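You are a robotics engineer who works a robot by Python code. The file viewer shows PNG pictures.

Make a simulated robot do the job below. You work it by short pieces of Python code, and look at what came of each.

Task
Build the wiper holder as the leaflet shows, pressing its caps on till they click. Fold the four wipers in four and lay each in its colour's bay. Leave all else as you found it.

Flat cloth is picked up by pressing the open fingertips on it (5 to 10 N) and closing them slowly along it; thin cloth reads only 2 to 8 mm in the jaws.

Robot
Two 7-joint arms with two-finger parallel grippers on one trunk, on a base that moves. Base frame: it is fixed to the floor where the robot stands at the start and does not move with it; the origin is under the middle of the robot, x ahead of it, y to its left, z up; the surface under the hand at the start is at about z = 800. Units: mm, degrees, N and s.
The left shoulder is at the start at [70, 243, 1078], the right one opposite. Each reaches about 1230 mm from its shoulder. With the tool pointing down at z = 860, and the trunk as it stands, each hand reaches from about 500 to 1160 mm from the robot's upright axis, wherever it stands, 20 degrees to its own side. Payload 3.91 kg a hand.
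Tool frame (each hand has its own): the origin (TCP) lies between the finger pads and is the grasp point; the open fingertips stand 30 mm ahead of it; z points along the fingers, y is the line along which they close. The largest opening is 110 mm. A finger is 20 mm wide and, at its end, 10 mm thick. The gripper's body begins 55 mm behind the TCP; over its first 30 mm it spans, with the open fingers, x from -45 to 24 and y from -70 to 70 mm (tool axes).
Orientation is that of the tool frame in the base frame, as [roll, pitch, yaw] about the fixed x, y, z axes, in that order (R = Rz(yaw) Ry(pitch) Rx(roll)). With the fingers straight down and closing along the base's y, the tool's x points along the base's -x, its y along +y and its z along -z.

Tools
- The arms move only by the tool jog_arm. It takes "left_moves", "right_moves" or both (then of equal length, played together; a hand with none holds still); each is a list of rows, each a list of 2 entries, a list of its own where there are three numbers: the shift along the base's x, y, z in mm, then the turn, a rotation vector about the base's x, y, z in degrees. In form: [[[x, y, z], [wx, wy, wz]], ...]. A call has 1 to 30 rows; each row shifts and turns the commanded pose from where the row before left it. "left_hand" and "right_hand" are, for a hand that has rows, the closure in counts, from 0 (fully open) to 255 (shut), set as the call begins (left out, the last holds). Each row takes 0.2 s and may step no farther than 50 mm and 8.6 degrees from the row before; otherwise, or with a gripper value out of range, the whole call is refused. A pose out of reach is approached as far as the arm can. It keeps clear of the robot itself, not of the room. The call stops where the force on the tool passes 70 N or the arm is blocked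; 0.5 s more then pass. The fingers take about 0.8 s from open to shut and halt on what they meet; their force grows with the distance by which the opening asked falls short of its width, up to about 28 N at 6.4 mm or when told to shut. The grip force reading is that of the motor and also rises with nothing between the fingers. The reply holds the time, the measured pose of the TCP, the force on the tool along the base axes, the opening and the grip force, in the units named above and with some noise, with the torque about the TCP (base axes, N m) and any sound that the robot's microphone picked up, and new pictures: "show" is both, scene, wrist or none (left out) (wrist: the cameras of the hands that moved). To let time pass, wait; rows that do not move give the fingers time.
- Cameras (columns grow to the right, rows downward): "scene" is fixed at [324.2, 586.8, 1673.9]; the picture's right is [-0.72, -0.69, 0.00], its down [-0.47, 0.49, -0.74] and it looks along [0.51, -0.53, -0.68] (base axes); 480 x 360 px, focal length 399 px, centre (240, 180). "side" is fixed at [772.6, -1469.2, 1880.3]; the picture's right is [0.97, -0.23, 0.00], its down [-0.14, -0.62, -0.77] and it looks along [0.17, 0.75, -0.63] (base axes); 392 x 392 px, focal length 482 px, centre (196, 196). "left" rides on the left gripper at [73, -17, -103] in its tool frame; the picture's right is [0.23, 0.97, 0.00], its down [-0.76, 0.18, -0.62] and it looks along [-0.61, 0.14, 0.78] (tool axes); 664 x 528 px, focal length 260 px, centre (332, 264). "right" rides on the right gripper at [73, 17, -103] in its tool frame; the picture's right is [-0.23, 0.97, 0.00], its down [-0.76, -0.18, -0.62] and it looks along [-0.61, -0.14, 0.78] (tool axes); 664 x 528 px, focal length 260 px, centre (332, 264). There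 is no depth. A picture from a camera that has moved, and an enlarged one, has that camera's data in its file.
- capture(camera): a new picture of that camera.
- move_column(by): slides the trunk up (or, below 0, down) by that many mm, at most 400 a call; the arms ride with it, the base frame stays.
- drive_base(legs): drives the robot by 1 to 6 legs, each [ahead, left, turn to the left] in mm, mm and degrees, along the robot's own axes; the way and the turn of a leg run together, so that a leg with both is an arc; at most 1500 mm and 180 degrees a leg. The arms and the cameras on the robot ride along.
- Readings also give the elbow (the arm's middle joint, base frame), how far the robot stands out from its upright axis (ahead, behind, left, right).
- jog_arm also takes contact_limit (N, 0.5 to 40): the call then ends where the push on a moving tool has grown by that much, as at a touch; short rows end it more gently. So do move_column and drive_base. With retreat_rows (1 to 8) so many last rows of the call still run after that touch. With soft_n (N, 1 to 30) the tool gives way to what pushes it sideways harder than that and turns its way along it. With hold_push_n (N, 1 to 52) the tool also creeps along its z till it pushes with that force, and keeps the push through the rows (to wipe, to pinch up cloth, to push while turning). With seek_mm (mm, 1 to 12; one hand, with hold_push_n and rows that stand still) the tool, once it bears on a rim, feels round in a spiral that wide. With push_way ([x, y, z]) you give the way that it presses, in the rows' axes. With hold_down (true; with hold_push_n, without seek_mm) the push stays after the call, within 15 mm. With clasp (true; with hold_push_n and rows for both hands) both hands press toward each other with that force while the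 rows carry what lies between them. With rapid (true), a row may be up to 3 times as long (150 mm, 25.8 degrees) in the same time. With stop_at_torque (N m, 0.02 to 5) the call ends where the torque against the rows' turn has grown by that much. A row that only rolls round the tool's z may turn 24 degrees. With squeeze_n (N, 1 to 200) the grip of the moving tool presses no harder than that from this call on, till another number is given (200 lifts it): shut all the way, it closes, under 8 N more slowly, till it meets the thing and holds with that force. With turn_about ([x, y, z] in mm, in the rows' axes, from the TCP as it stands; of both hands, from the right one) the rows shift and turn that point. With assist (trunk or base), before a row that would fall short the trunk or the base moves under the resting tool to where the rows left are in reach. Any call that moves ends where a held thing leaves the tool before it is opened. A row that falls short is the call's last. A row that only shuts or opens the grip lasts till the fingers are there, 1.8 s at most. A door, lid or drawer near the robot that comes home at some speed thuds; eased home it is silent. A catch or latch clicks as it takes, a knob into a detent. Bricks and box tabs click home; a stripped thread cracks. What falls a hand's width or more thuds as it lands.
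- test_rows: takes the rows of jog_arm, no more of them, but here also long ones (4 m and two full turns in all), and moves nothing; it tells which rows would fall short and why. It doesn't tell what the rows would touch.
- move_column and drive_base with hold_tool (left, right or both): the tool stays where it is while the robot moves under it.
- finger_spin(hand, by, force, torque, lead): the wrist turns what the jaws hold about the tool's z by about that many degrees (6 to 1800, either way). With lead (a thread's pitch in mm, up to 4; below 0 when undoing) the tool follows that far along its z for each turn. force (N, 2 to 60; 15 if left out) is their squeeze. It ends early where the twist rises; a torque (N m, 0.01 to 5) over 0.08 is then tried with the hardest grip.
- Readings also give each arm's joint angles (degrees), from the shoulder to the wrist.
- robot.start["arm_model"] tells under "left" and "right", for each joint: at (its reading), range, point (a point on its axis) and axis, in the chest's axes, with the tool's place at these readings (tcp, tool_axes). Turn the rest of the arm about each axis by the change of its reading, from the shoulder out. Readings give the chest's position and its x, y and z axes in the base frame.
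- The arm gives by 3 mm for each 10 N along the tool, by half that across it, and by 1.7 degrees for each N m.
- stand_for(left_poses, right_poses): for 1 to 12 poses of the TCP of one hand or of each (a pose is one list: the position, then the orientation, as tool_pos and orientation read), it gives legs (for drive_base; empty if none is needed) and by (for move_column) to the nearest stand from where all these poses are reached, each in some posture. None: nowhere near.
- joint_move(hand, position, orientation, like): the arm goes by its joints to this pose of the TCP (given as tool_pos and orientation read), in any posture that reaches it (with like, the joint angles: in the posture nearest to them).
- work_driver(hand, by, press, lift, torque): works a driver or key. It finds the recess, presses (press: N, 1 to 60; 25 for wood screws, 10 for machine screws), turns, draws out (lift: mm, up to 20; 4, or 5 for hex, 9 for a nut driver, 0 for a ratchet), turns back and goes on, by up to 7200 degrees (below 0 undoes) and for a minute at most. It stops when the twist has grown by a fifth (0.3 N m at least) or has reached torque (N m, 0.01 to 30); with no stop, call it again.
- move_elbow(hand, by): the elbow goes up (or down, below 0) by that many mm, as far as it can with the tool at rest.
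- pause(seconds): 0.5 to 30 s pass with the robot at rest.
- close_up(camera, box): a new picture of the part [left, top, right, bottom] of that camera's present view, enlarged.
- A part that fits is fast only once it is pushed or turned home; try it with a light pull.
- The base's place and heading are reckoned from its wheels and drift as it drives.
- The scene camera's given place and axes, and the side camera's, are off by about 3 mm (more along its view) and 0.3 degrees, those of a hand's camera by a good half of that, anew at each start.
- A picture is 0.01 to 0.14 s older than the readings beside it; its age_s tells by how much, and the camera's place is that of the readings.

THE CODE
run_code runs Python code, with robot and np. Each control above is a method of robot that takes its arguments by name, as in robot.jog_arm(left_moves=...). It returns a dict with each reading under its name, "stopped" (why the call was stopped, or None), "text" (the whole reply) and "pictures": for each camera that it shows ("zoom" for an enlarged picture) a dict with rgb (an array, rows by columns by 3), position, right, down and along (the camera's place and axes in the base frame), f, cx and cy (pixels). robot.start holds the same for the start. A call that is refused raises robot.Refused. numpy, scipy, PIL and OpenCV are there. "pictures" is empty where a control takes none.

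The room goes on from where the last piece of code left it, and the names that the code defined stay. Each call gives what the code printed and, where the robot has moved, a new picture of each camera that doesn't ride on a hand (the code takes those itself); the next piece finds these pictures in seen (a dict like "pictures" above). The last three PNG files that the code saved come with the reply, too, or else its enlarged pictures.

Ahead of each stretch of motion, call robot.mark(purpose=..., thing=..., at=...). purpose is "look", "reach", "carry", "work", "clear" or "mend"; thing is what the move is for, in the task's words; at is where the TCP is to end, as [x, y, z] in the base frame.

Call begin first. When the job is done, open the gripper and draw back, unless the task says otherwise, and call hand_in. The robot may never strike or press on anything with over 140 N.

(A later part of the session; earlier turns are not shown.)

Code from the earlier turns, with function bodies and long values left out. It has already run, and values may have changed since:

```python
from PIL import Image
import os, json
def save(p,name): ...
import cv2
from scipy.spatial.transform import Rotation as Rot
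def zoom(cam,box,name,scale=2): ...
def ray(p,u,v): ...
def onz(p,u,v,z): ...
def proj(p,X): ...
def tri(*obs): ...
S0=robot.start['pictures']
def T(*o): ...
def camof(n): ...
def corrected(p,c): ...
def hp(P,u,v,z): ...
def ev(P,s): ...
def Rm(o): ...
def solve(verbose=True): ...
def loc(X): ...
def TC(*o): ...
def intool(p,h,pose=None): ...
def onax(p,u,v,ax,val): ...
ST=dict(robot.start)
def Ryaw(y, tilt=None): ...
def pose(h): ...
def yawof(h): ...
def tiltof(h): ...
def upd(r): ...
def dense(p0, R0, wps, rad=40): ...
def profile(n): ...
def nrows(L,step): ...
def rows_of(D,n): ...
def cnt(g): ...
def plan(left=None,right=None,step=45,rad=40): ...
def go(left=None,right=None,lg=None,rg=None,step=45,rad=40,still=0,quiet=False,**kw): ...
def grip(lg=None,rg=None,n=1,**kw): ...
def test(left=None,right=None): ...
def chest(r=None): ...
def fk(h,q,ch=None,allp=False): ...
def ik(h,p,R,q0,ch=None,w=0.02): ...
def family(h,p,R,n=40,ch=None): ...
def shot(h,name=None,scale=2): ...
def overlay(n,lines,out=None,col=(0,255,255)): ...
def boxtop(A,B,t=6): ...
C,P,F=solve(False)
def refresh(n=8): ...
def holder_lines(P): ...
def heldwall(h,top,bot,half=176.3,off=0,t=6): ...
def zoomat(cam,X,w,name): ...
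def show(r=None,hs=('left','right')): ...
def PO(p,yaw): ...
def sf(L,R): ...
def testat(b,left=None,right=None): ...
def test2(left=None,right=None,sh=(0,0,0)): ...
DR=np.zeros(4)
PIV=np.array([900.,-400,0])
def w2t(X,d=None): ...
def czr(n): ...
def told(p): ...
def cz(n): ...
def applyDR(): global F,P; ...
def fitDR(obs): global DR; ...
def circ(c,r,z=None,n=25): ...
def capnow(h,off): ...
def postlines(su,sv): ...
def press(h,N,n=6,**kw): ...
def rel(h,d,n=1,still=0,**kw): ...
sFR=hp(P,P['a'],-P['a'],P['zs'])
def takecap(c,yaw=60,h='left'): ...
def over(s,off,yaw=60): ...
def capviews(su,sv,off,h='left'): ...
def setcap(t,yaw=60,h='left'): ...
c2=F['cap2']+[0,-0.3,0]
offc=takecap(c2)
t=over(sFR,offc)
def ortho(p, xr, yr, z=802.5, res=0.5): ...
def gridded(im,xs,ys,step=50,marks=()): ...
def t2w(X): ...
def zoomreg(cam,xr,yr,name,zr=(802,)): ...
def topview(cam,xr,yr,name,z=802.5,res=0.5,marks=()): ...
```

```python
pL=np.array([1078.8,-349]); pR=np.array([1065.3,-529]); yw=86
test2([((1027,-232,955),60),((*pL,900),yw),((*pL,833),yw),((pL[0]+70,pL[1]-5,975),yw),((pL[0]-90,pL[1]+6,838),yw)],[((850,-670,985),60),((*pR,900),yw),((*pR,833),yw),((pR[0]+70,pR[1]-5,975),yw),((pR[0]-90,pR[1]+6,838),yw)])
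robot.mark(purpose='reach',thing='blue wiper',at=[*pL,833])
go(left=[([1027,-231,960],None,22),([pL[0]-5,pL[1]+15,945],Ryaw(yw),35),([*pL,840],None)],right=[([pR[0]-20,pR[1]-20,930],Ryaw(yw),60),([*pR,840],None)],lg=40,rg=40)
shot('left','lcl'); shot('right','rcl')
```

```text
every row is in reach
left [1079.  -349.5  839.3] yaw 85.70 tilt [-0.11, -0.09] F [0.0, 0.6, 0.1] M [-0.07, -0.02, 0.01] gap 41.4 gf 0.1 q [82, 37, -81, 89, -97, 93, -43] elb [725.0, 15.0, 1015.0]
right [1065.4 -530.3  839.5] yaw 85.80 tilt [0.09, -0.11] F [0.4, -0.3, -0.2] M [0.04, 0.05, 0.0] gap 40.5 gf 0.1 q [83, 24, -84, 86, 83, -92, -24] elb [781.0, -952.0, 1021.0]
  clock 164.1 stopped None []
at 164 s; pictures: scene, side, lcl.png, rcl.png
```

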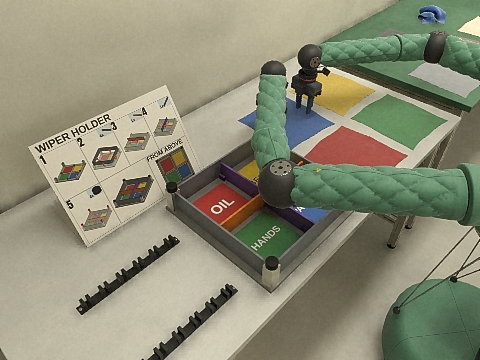

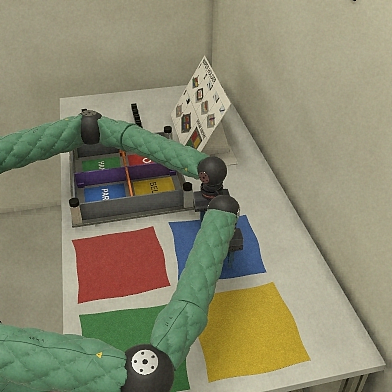

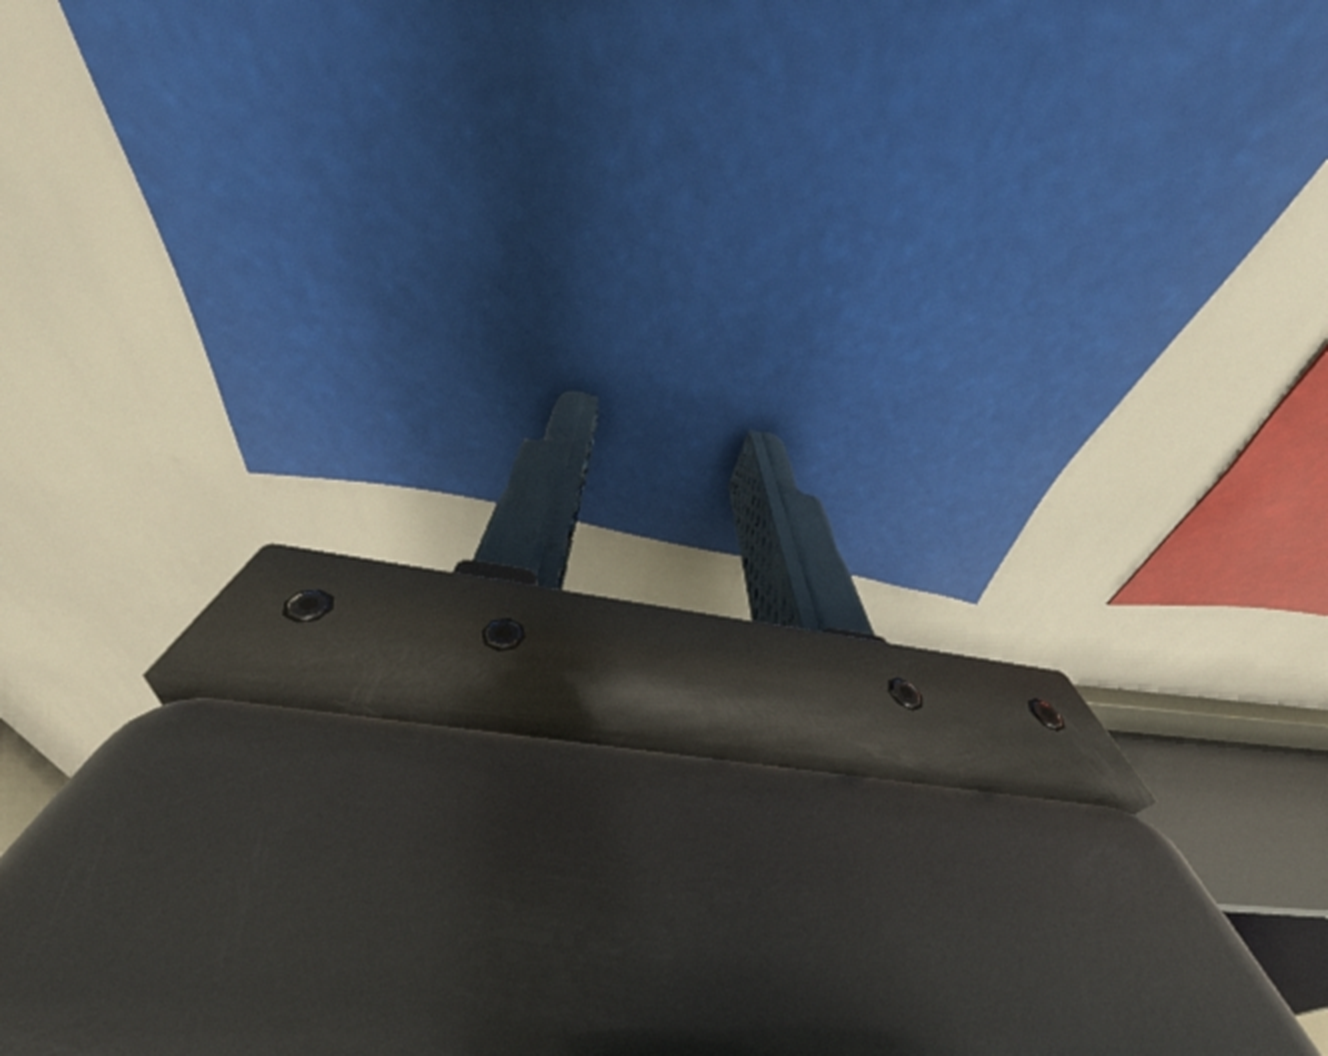

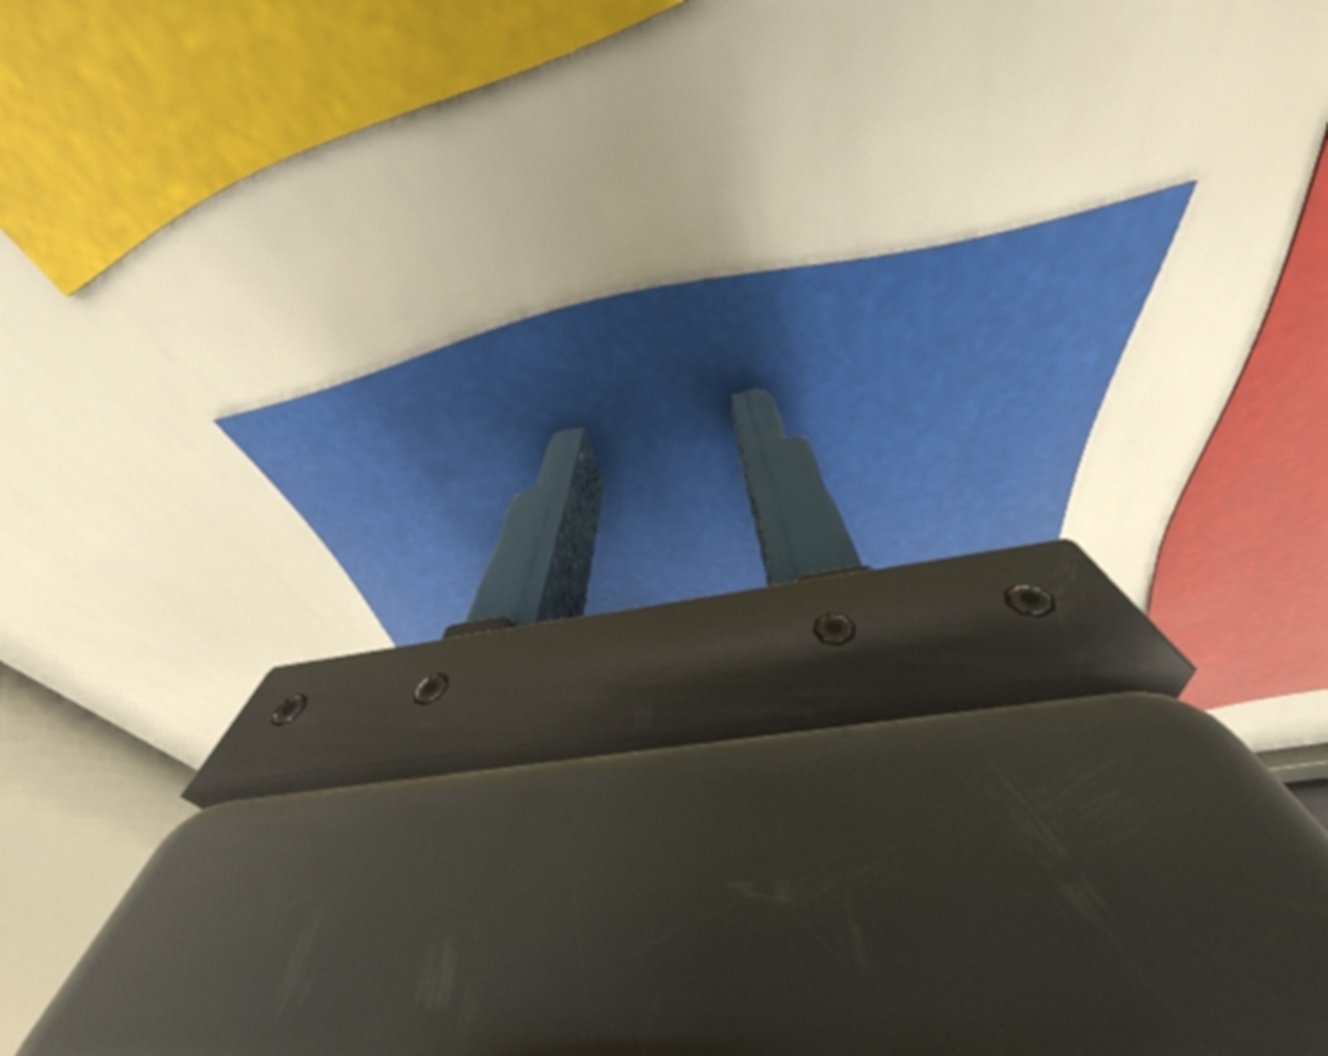

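```python
ZR=[[0,0,0],[0,0,0]]
def both(n,hs=('left','right'),rows=None,g=None,**kw):
    a={h+'_moves':(rows or [])+[ZR]*n for h in hs}
    if g is not None:
        for h in hs: a[h+'_hand']=cnt(g)
    r=upd(robot.jog_arm(**a,**kw)); show(r,hs); return r
robot.mark(purpose='work',thing='blue wiper',at=[*pL,832])
r=both(4,rows=[[[0,0,-4],[0,0,0]]],hold_push_n=7)
if min(ST['left_wrist_force'][2],ST['right_wrist_force'][2])>4:
    r=both(6,g=0,hold_push_n=7,squeeze_n=20)
shot('left','lcl'); shot('right','rcl')
```

```text
left [1078.7 -349.8  831.2] yaw 85.70 tilt [0.08, -0.21] F [-1.3, 0.2, 8.3] M [-0.04, 0.17, 0.0] gap 38.8 gf 0.2 q [81, 36, -82, 88, -98, 92, -43] elb [725.0, 14.0, 1011.0]
right [1065.6 -529.6  831.2] yaw 85.80 tilt [0.1, -0.01] F [-0.4, -0.3, 7.9] M [-0.05, 0.13, 0.01] gap 40.5 gf 0.2 q [83, 24, -84, 85, 83, -92, -25] elb [781.0, -950.0, 1016.0]
  clock 165.2 stopped None ['left_mean force: [-0.34, 0.38, 4.63]', 'right_mean force: [0.37, -0.3, 4.29]']
left [1079.3 -349.7  831.1] yaw 85.60 tilt [-0.12, -0.29] F [-0.9, 0.9, 7.1] M [-0.01, -0.01, 0.01] gap 2.2 gf 17.2 q [81, 37, -82, 88, -98, 92, -44] elb [725.0, 14.0, 1011.0]
right [1065.7 -529.7  831.2] yaw 85.90 tilt [-0.01, -0.1] F [-0.6, 0.0, 5.7] M [-0.03, 0.09, -0.01] gap 2.4 gf 17.8 q [83, 24, -84, 85, 82, -92, -25] elb [781.0, -950.0, 1015.0]
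  clock 167.9 stopped None ['left_mean force: [-0.46, 0.81, 6.82]', 'right_mean force: [-0.48, -0.05, 7.07]']
at 168 s; pictures: scene, side, lcl.png, rcl.png
```

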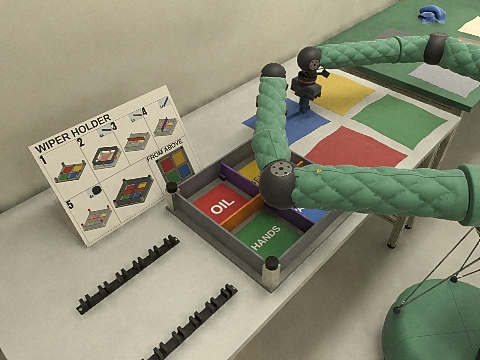

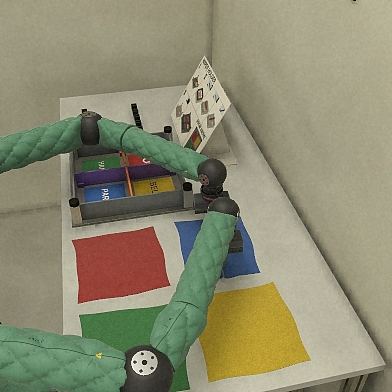

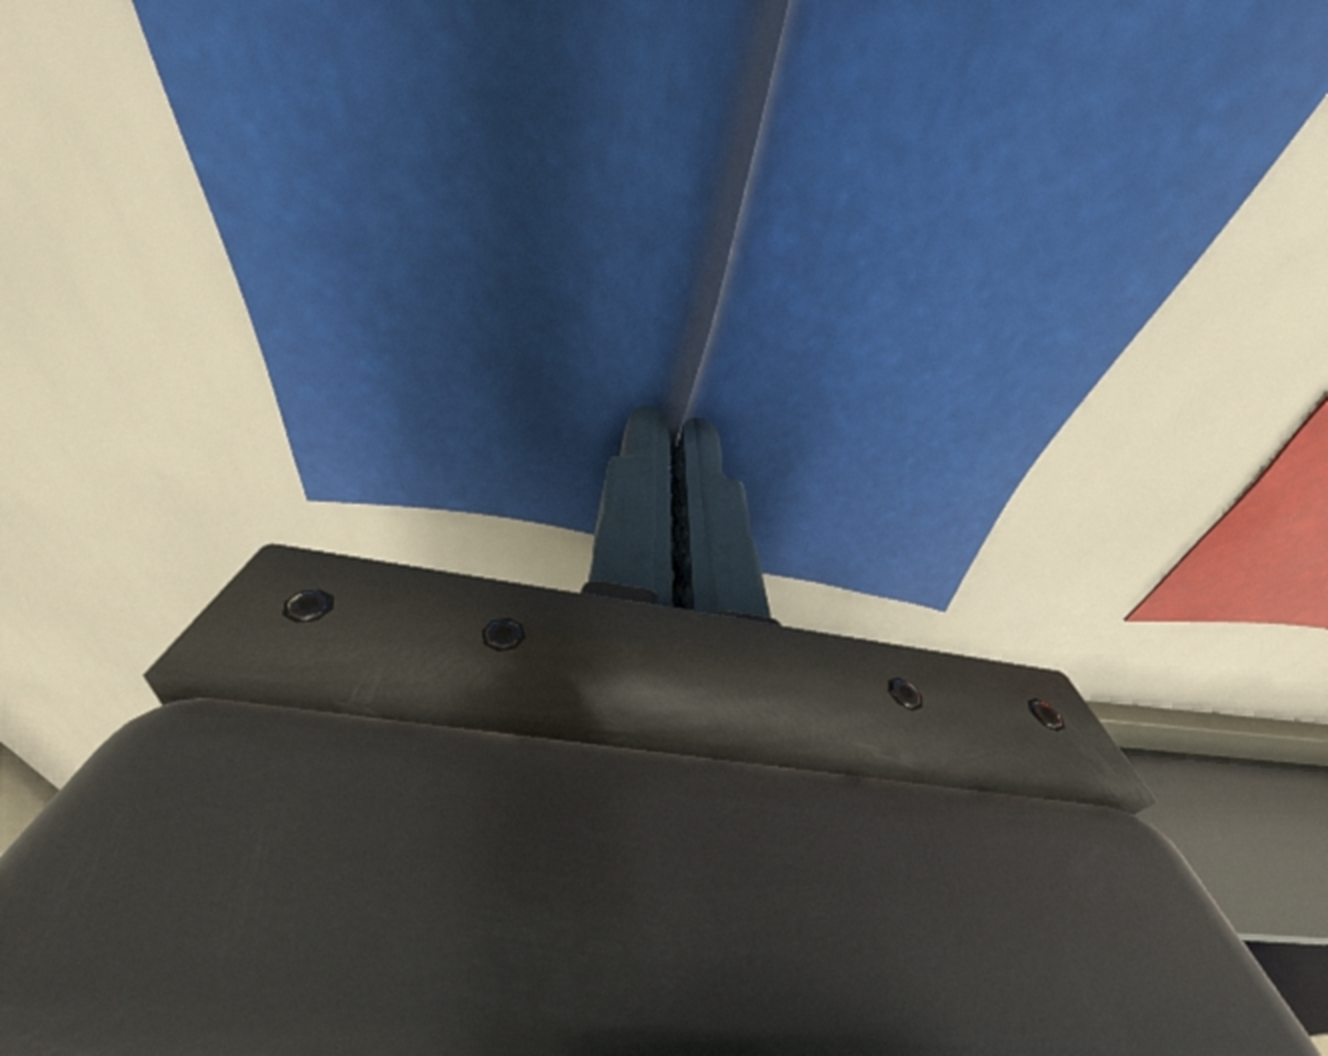

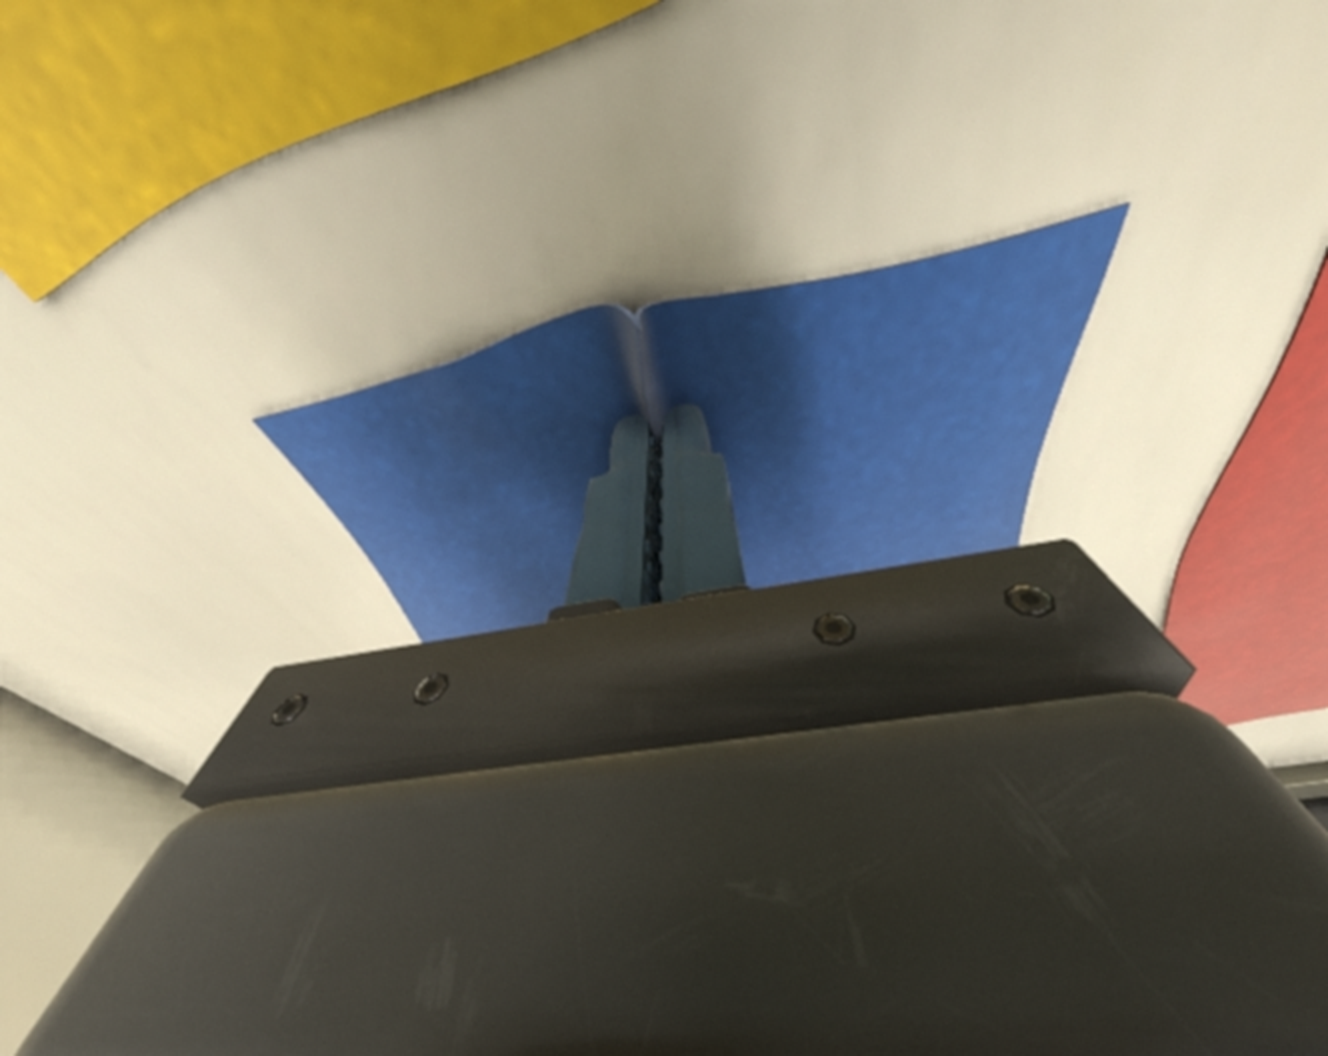

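```python
def dirx(yw): 
    t=np.radians(yw-90); return np.array([np.cos(t),np.sin(t),0])
def gorel(W,hs=('left','right'),**kw):
    a={}
    for h in hs:
        p=pose(h)[0]; a[h]=[(np.array([p[0]+w[0][0],p[1]+w[0][1],w[1]]),None)+tuple(w[2:]) for w in W]
    return go(**a,**kw)
d=dirx(yw)
robot.mark(purpose='work',thing='blue wiper',at=[*(pL+60*d[:2]),972])
gorel([(d*0,925,40),(d*60,972)],step=25,still=2)
shot('left','lcl'); 
zoomreg('side',(950,1250),(-600,-280),'dA',(800,960))
zoomreg('scene',(950,1250),(-600,-280),'sA',(800,960));
```

```text
left [1139.  -353.1  969. ] yaw 85.60 tilt [-0.12, -0.19] F [-0.3, -0.3, -0.4] M [-0.03, -0.03, 0.0] gap 2.2 gf 16.8 q [89, 31, -78, 78, -94, 100, -49] elb [755.0, -29.0, 1079.0]
right [1125.3 -533.7  969.4] yaw 85.90 tilt [0.09, -0.21] F [0.4, 0.2, -0.5] M [0.05, 0.05, 0.0] gap 2.4 gf 16.9 q [90, 20, -80, 75, 87, -99, -31] elb [796.0, -916.0, 1087.0]
  clock 170.2 stopped None ['left_mean force: [-0.17, 0.15, -0.18]', 'right_mean force: [0.3, 0.02, -0.35]']
at 172 s; pictures: scene, side, lcl.png, dA.png, sA.png
```

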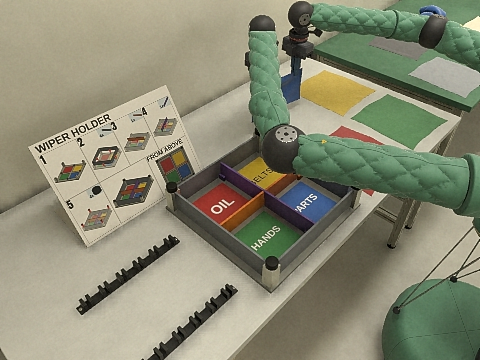

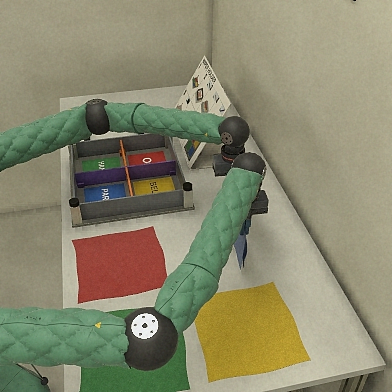

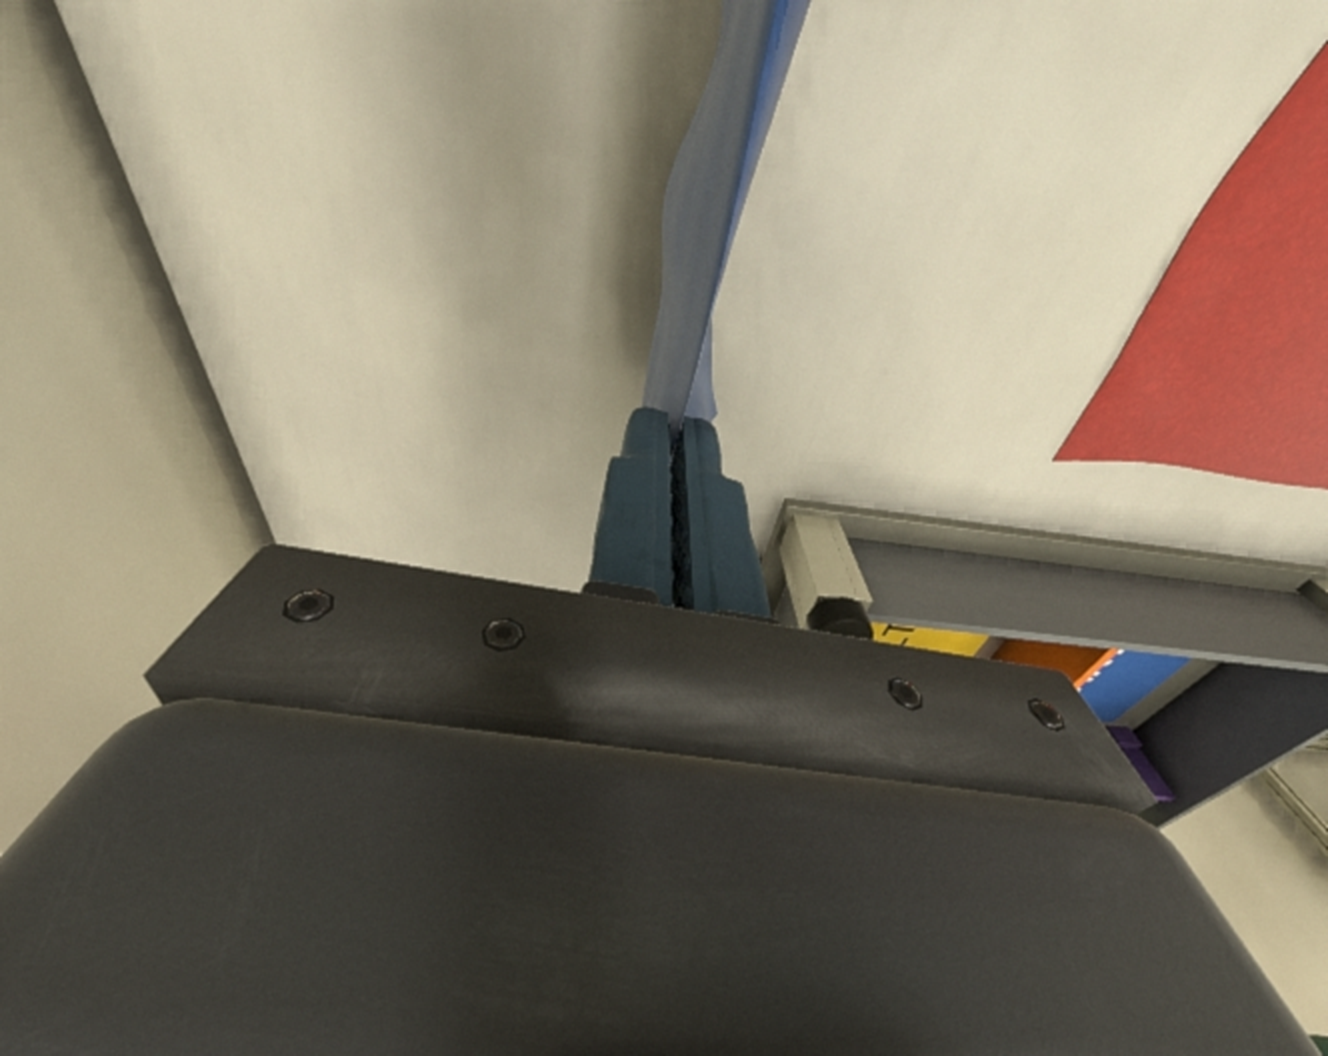

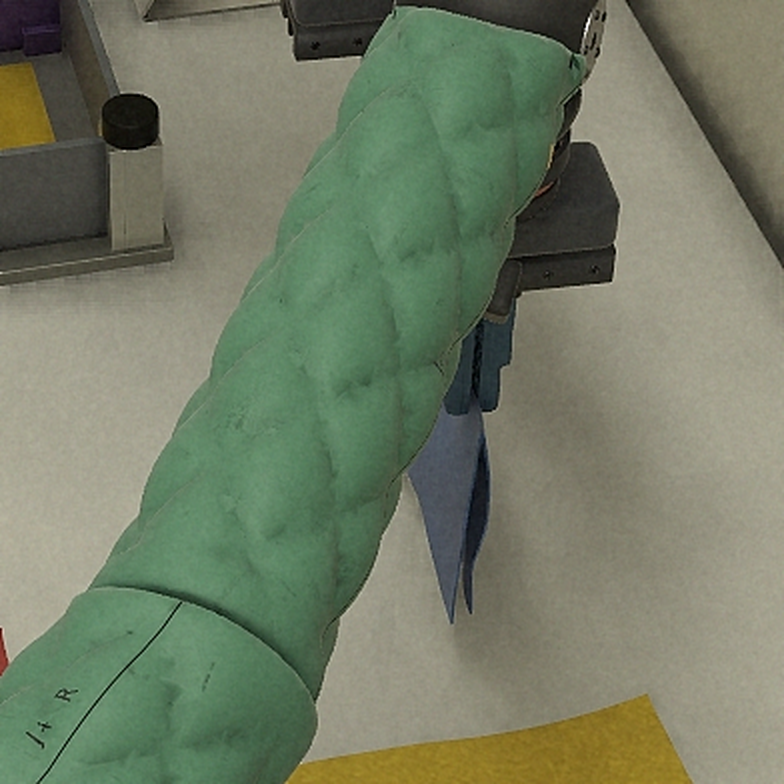

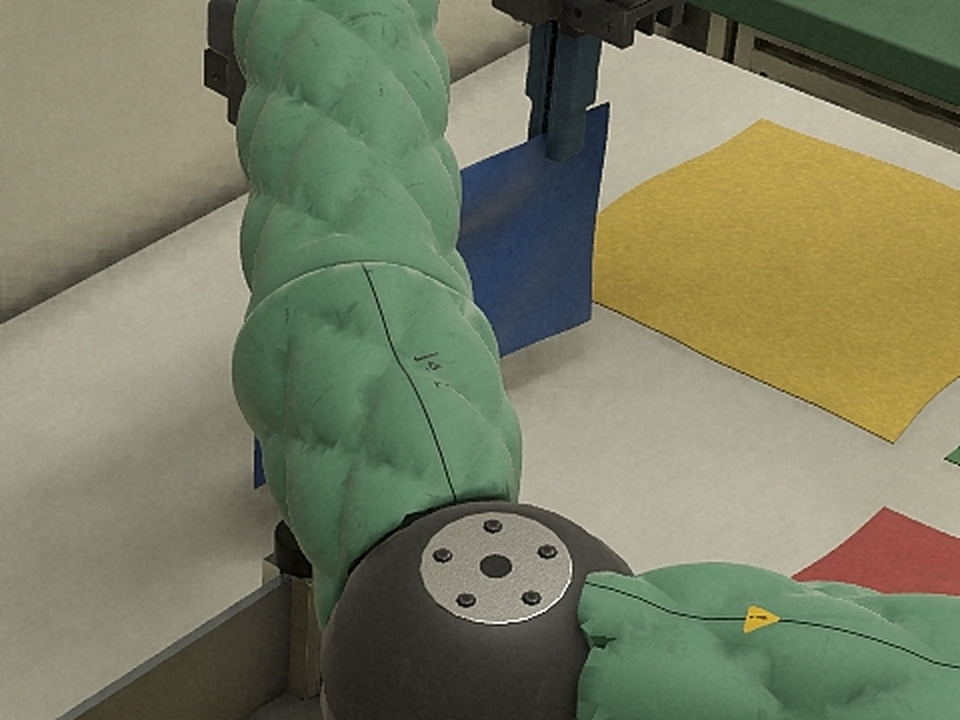

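```python
e=pose('left')[0]-160*d
robot.mark(purpose='work',thing='blue wiper',at=[e[0],e[1],838])
gorel([(-d*15,946,15),(-d*72,906,30),(-d*160,838)],step=18,still=1)
shot('left','lcl'); shot('right','rcl')
zoomreg('side',(930,1200),(-600,-280),'dA',(800,860));
```

```text
left [ 979.1 -342.2  838.2] yaw 85.60 tilt [-0.12, -0.29] F [0.0, 0.4, 0.3] M [-0.09, -0.04, 0.01] gap 2.2 gf 16.8 q [80, 44, -80, 104, -98, 94, -35] elb [684.0, 69.0, 1007.0]
right [ 965.9 -522.5  838. ] yaw 85.90 tilt [0.09, -0.21] F [0.4, 0.3, 0.0] M [0.01, 0.03, 0.0] gap 2.4 gf 17.6 q [82, 28, -84, 101, 82, -93, -14] elb [765.0, -987.0, 1010.0]
  clock 174.7 stopped None []
at 175 s; pictures: scene, side, lcl.png, rcl.png, dA.png
```

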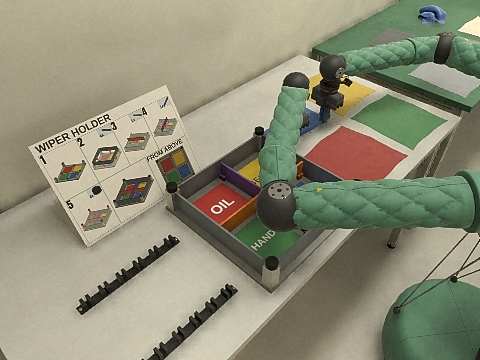

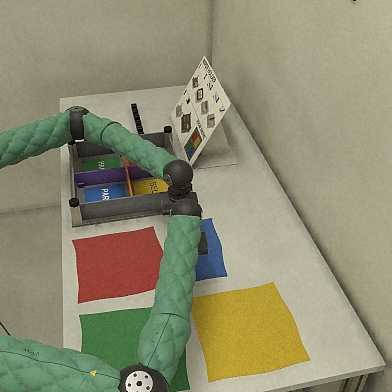

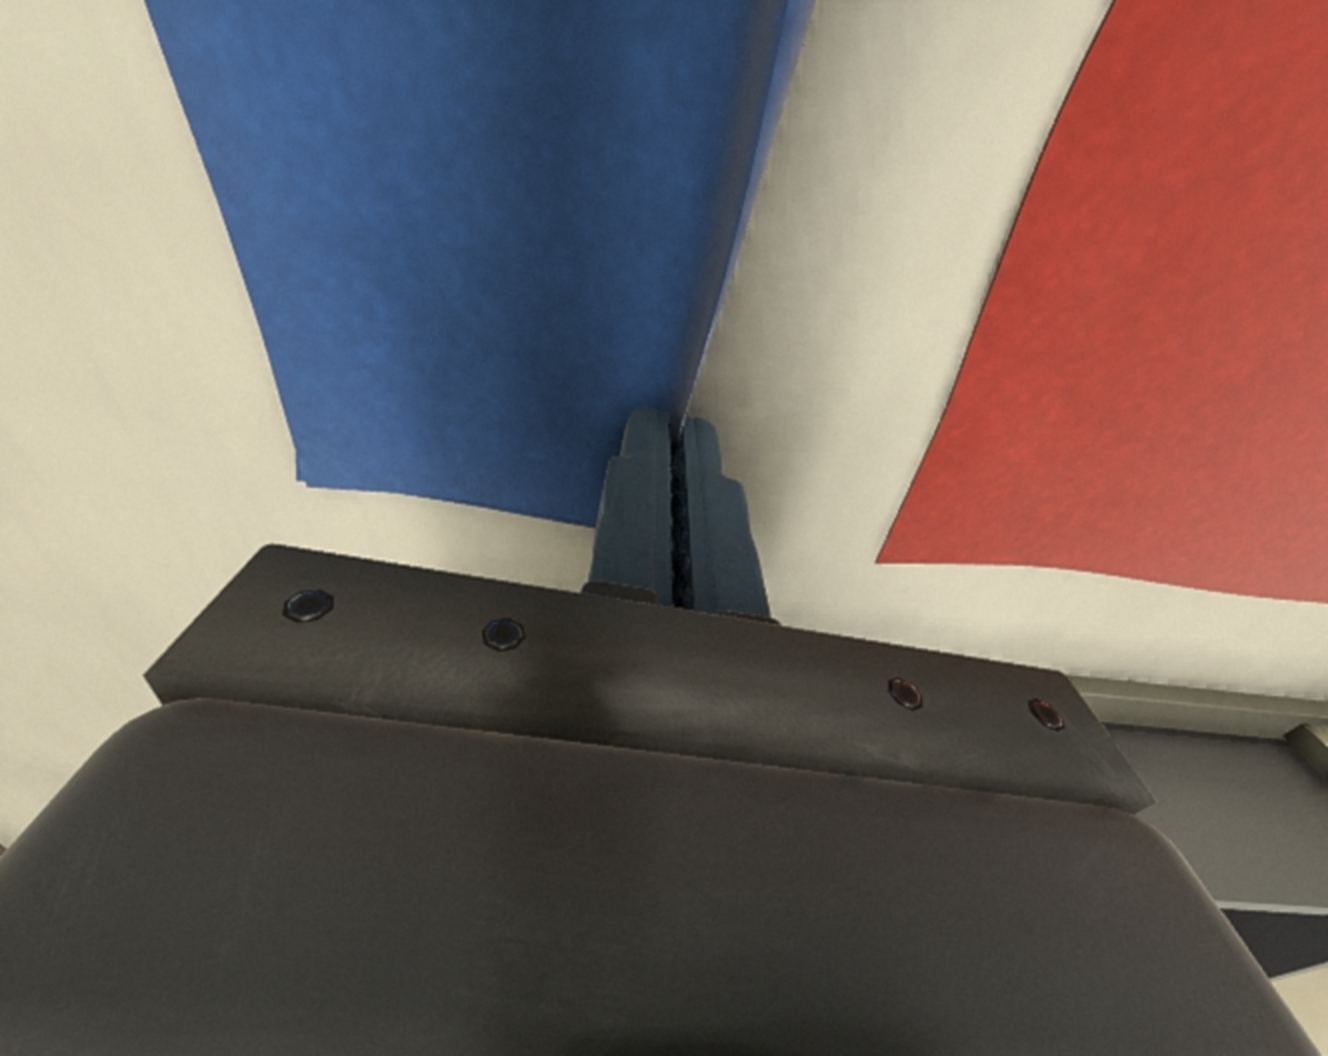

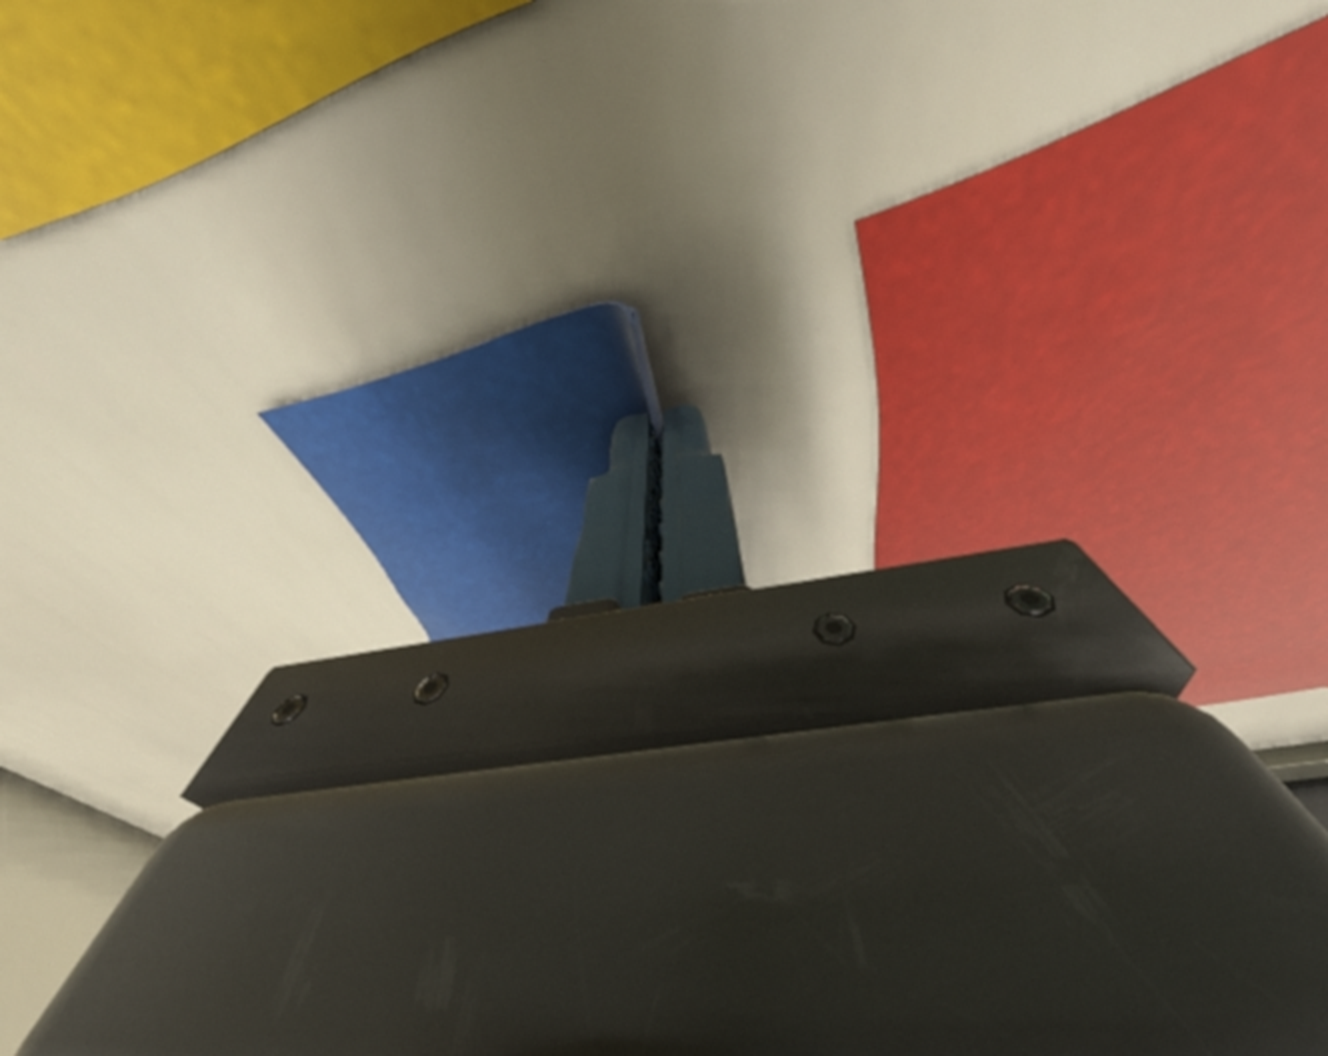

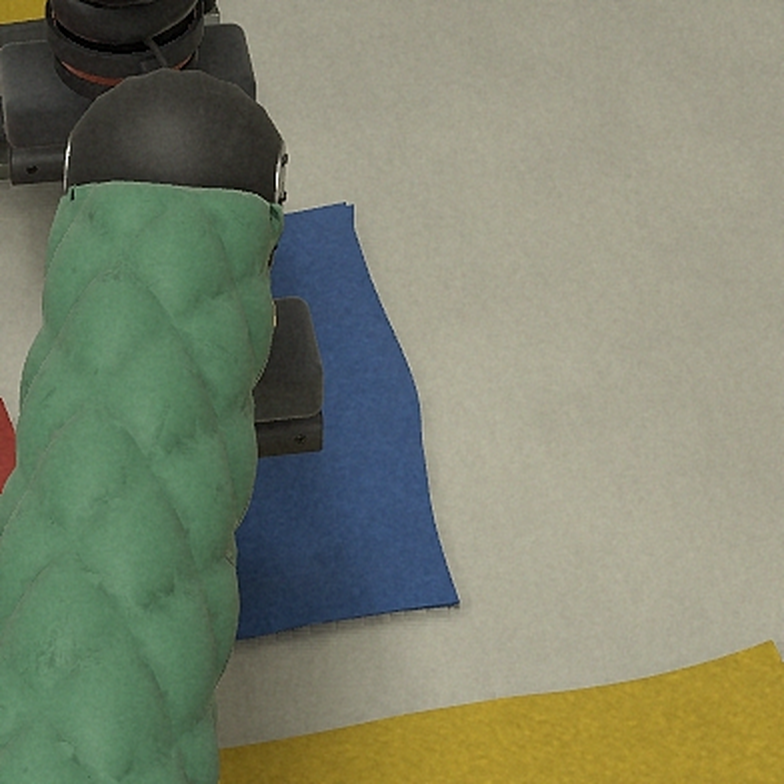

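```python
def release(d,hs=('left','right'),g=40):
    rows=[[(-d*9+[0,0,1]).tolist(),[0,0,0]],[(-d*11+[0,0,4]).tolist(),[0,0,0]],[(-d*8+[0,0,12]).tolist(),[0,0,0]],[(-d*3+[0,0,20]).tolist(),[0,0,0]]]
    return both(0,hs,rows=rows,g=g)
robot.mark(purpose='clear',thing='blue wiper',at=[948,-340,875])
release(d)
robot.mark(purpose='reach',thing='blue wiper',at=[1022,-436,834])
go(left=[([975,-375,905],Ryaw(55),30),([1022,-436,900],Ryaw(-4))],right=[([975,-640,915],Ryaw(88),50),([1075.5,-839,900],Ryaw(90.7))])
topview('side',(900,1140),(-620,-260),'ts')
topview('left',(900,1140),(-620,-260),'tl');
```

```text
left [ 948.2 -339.6  874.8] yaw 85.60 tilt [-0.21, -0.18] F [0.0, 0.7, -0.4] M [-0.06, -0.03, -0.01] gap 40.3 gf 0.0 q [82, 46, -80, 109, -95, 95, -32] elb [674.0, 83.0, 1025.0]
right [ 934.7 -519.9  875.1] yaw 85.90 tilt [-0.01, -0.2] F [0.5, -0.1, -0.4] M [0.02, 0.07, -0.01] gap 40.5 gf 0.0 q [84, 29, -83, 105, 85, -95, -10] elb [765.0, -994.0, 1029.0]
  clock 176.0 stopped None []
left [1022.  -436.1  899.8] yaw -3.80 tilt [-0.01, -0.1] F [-0.1, 0.4, 0.0] M [-0.05, -0.02, -0.01] gap 40.3 gf 0.0 q [85, 33, -81, 96, -94, 96, -122] elb [745.0, -13.0, 1044.0]
right [1075.5 -839.6  899.8] yaw 90.60 tilt [-0.0, 0.1] F [0.5, 0.0, -0.3] M [0.01, 0.06, 0.0] gap 40.5 gf 0.0 q [85, 48, -81, 89, 86, -96, -49] elb [667.0, -1139.0, 1051.0]
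  clock 179.7 stopped None []
at 180 s; pictures: scene, side, ts.png, tl.png
```

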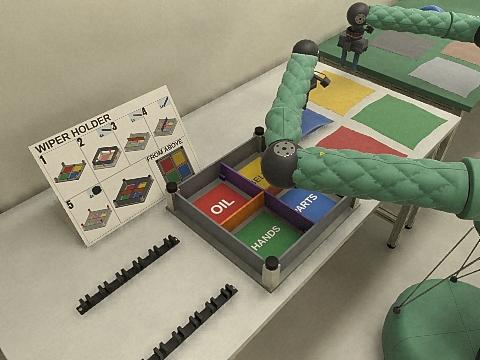

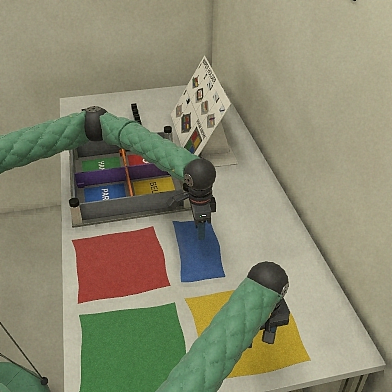

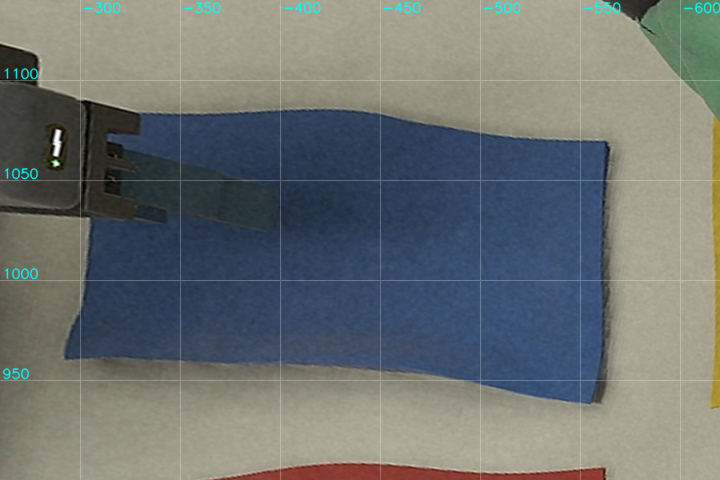

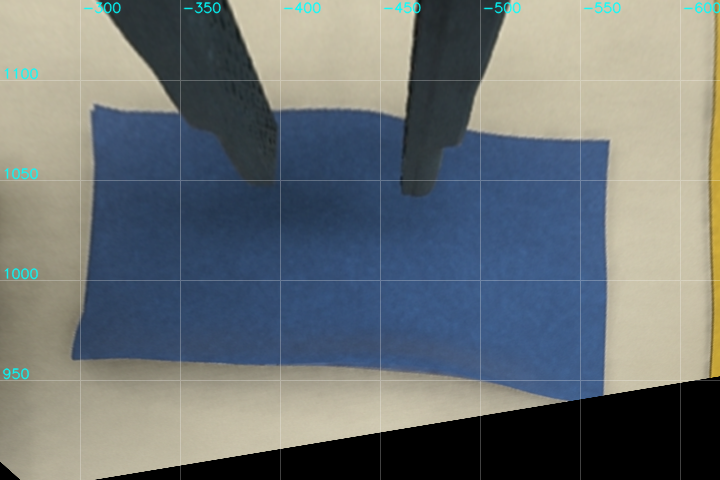

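```python
q2=np.array([1020,-433.7])
go(left=[([*q2,842],Ryaw(-3))],step=25)
robot.mark(purpose='work',thing='blue wiper',at=[*q2,833])
r=both(4,['left'],rows=[[[0,0,-4],[0,0,0]]],hold_push_n=7)
if ST['left_wrist_force'][2]>4:
    r=both(5,['left'],g=0,hold_push_n=7,squeeze_n=20)
shot('left','lcl'); zoomreg('side',(920,1120),(-590,-280),'dA',(800,860));
```

```text
left [1019.6 -433.9  842.6] yaw -3.30 tilt [-0.01, -0.1] F [-0.2, 0.3, 0.3] M [-0.03, -0.04, 0.02] gap 40.3 gf 0.0 q [82, 34, -83, 96, -97, 93, -121] elb [741.0, -10.0, 1016.0]
  clock 180.8 stopped None []
left [1019.8 -433.9  831.8] yaw -3.30 tilt [0.09, -0.21] F [0.2, 2.0, 8.2] M [-0.02, 0.0, 0.01] gap 40.5 gf 0.1 q [81, 34, -83, 96, -98, 92, -122] elb [740.0, -11.0, 1011.0]
  clock 182.0 stopped None ['left_mean force: [0.01, 0.99, 3.32]', 'right_mean force: [0.43, -0.19, -0.11]']
left [1019.9 -433.9  831.9] yaw -3.00 tilt [-0.32, -0.28] F [-0.8, 0.0, 7.5] M [-0.07, -0.04, 0.01] gap 3.2 gf 17.2 q [81, 34, -83, 96, -98, 92, -121] elb [740.0, -10.0, 1010.0]
  clock 184.6 stopped None ['left_mean force: [-1.25, 0.7, 7.17]', 'right_mean force: [0.44, -0.05, -0.07]']
at 185 s; pictures: scene, side, lcl.png, dA.png
```

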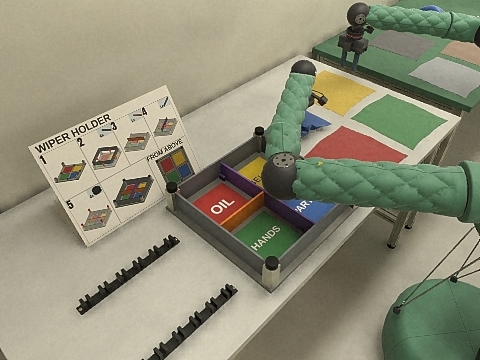

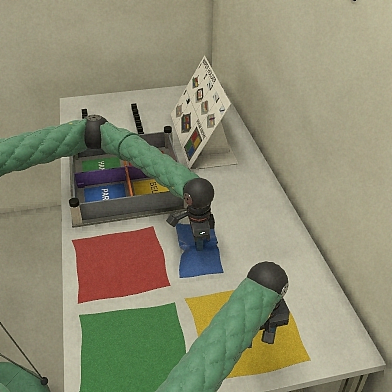

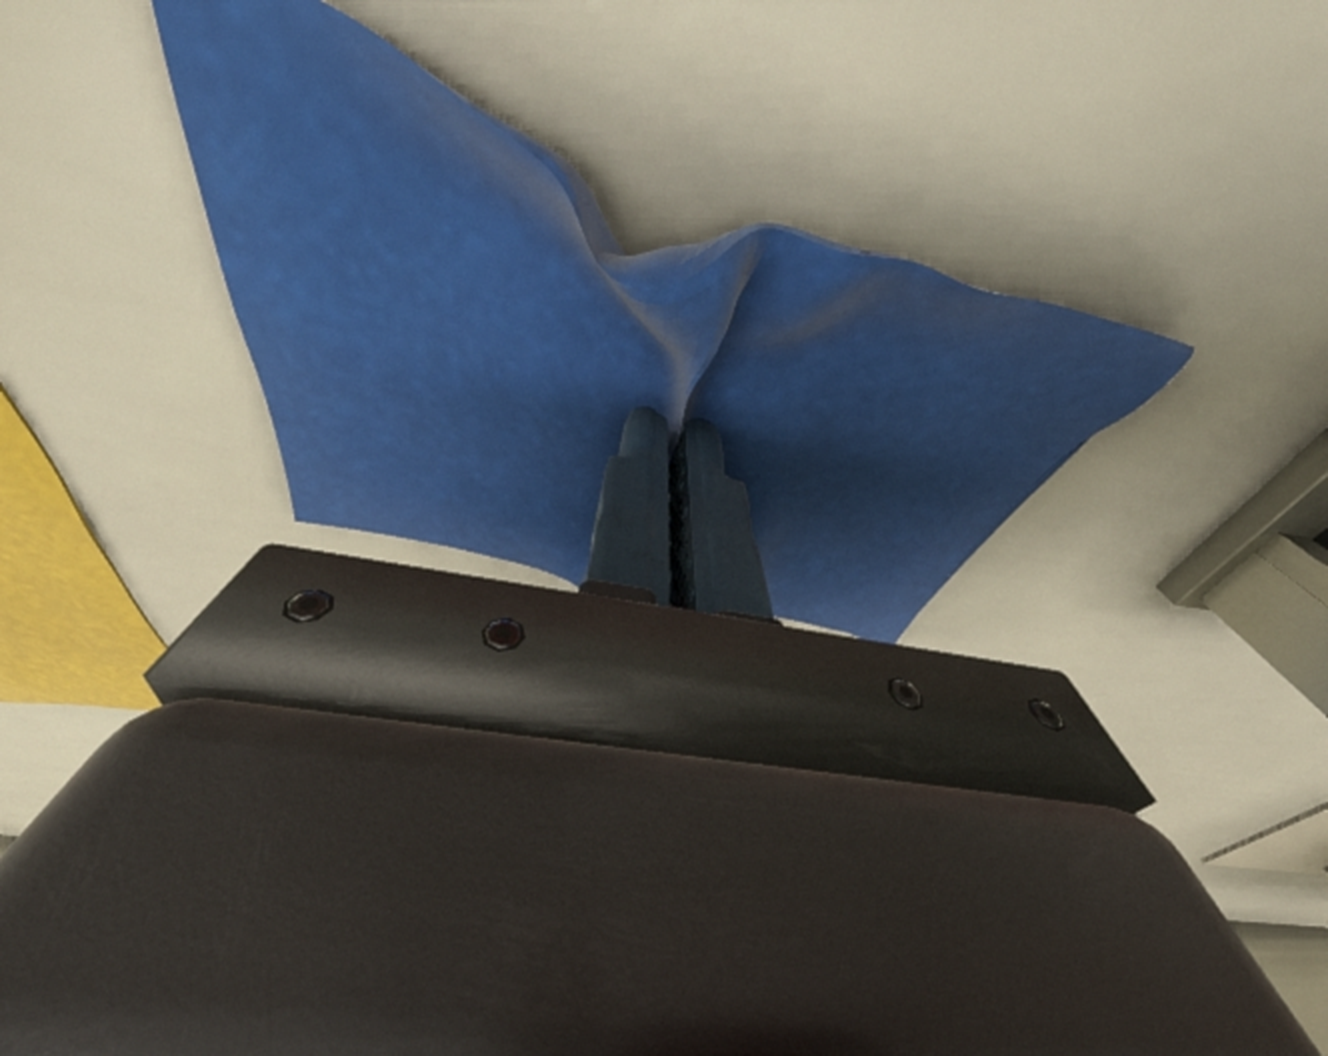

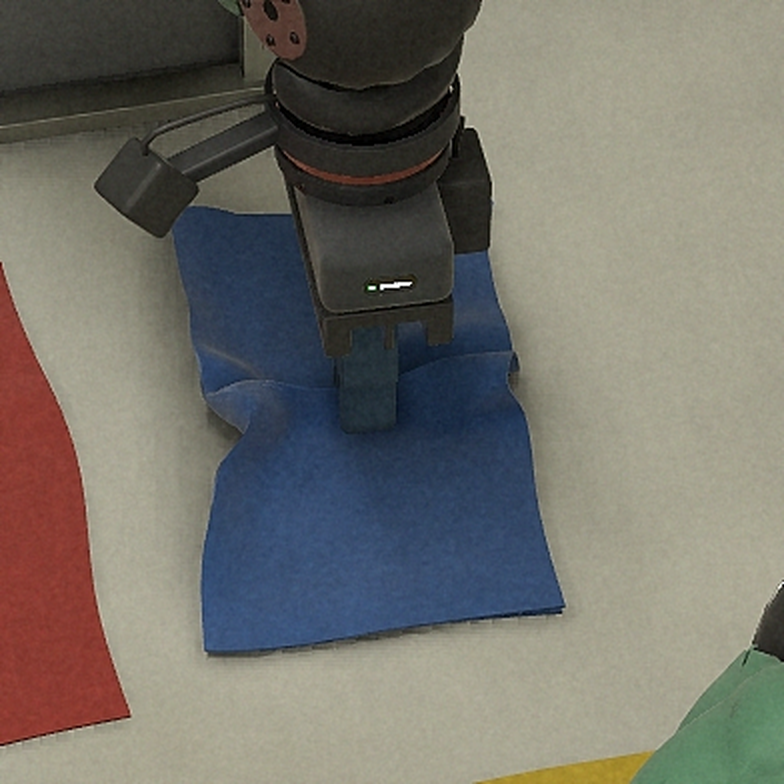

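```python
robot.mark(purpose='work',thing='blue wiper',at=[*q2,1050])
go(left=[([*q2,960],None,10),([q2[0]-12,q2[1]+8,1050],None)],step=26,still=2)
shot('left','lcl'); zoomreg('side',(920,1120),(-530,-330),'dA',(880,1050));zoomreg('scene',(920,1120),(-530,-330),'sA',(880,1050));
```

```text
left [1008.1 -425.8 1047.3] yaw -3.00 tilt [-0.22, -0.29] F [-0.2, 0.3, -0.1] M [-0.03, -0.04, 0.0] gap 3.2 gf 17.4 q [96, 34, -80, 96, -84, 102, -120] elb [740.0, -7.0, 1133.0]
  clock 187.3 stopped None ['left_mean force: [-0.29, 0.42, -0.22]', 'right_mean force: [0.28, 0.14, -0.2]']
at 188 s; pictures: scene, side, lcl.png, dA.png, sA.png
```

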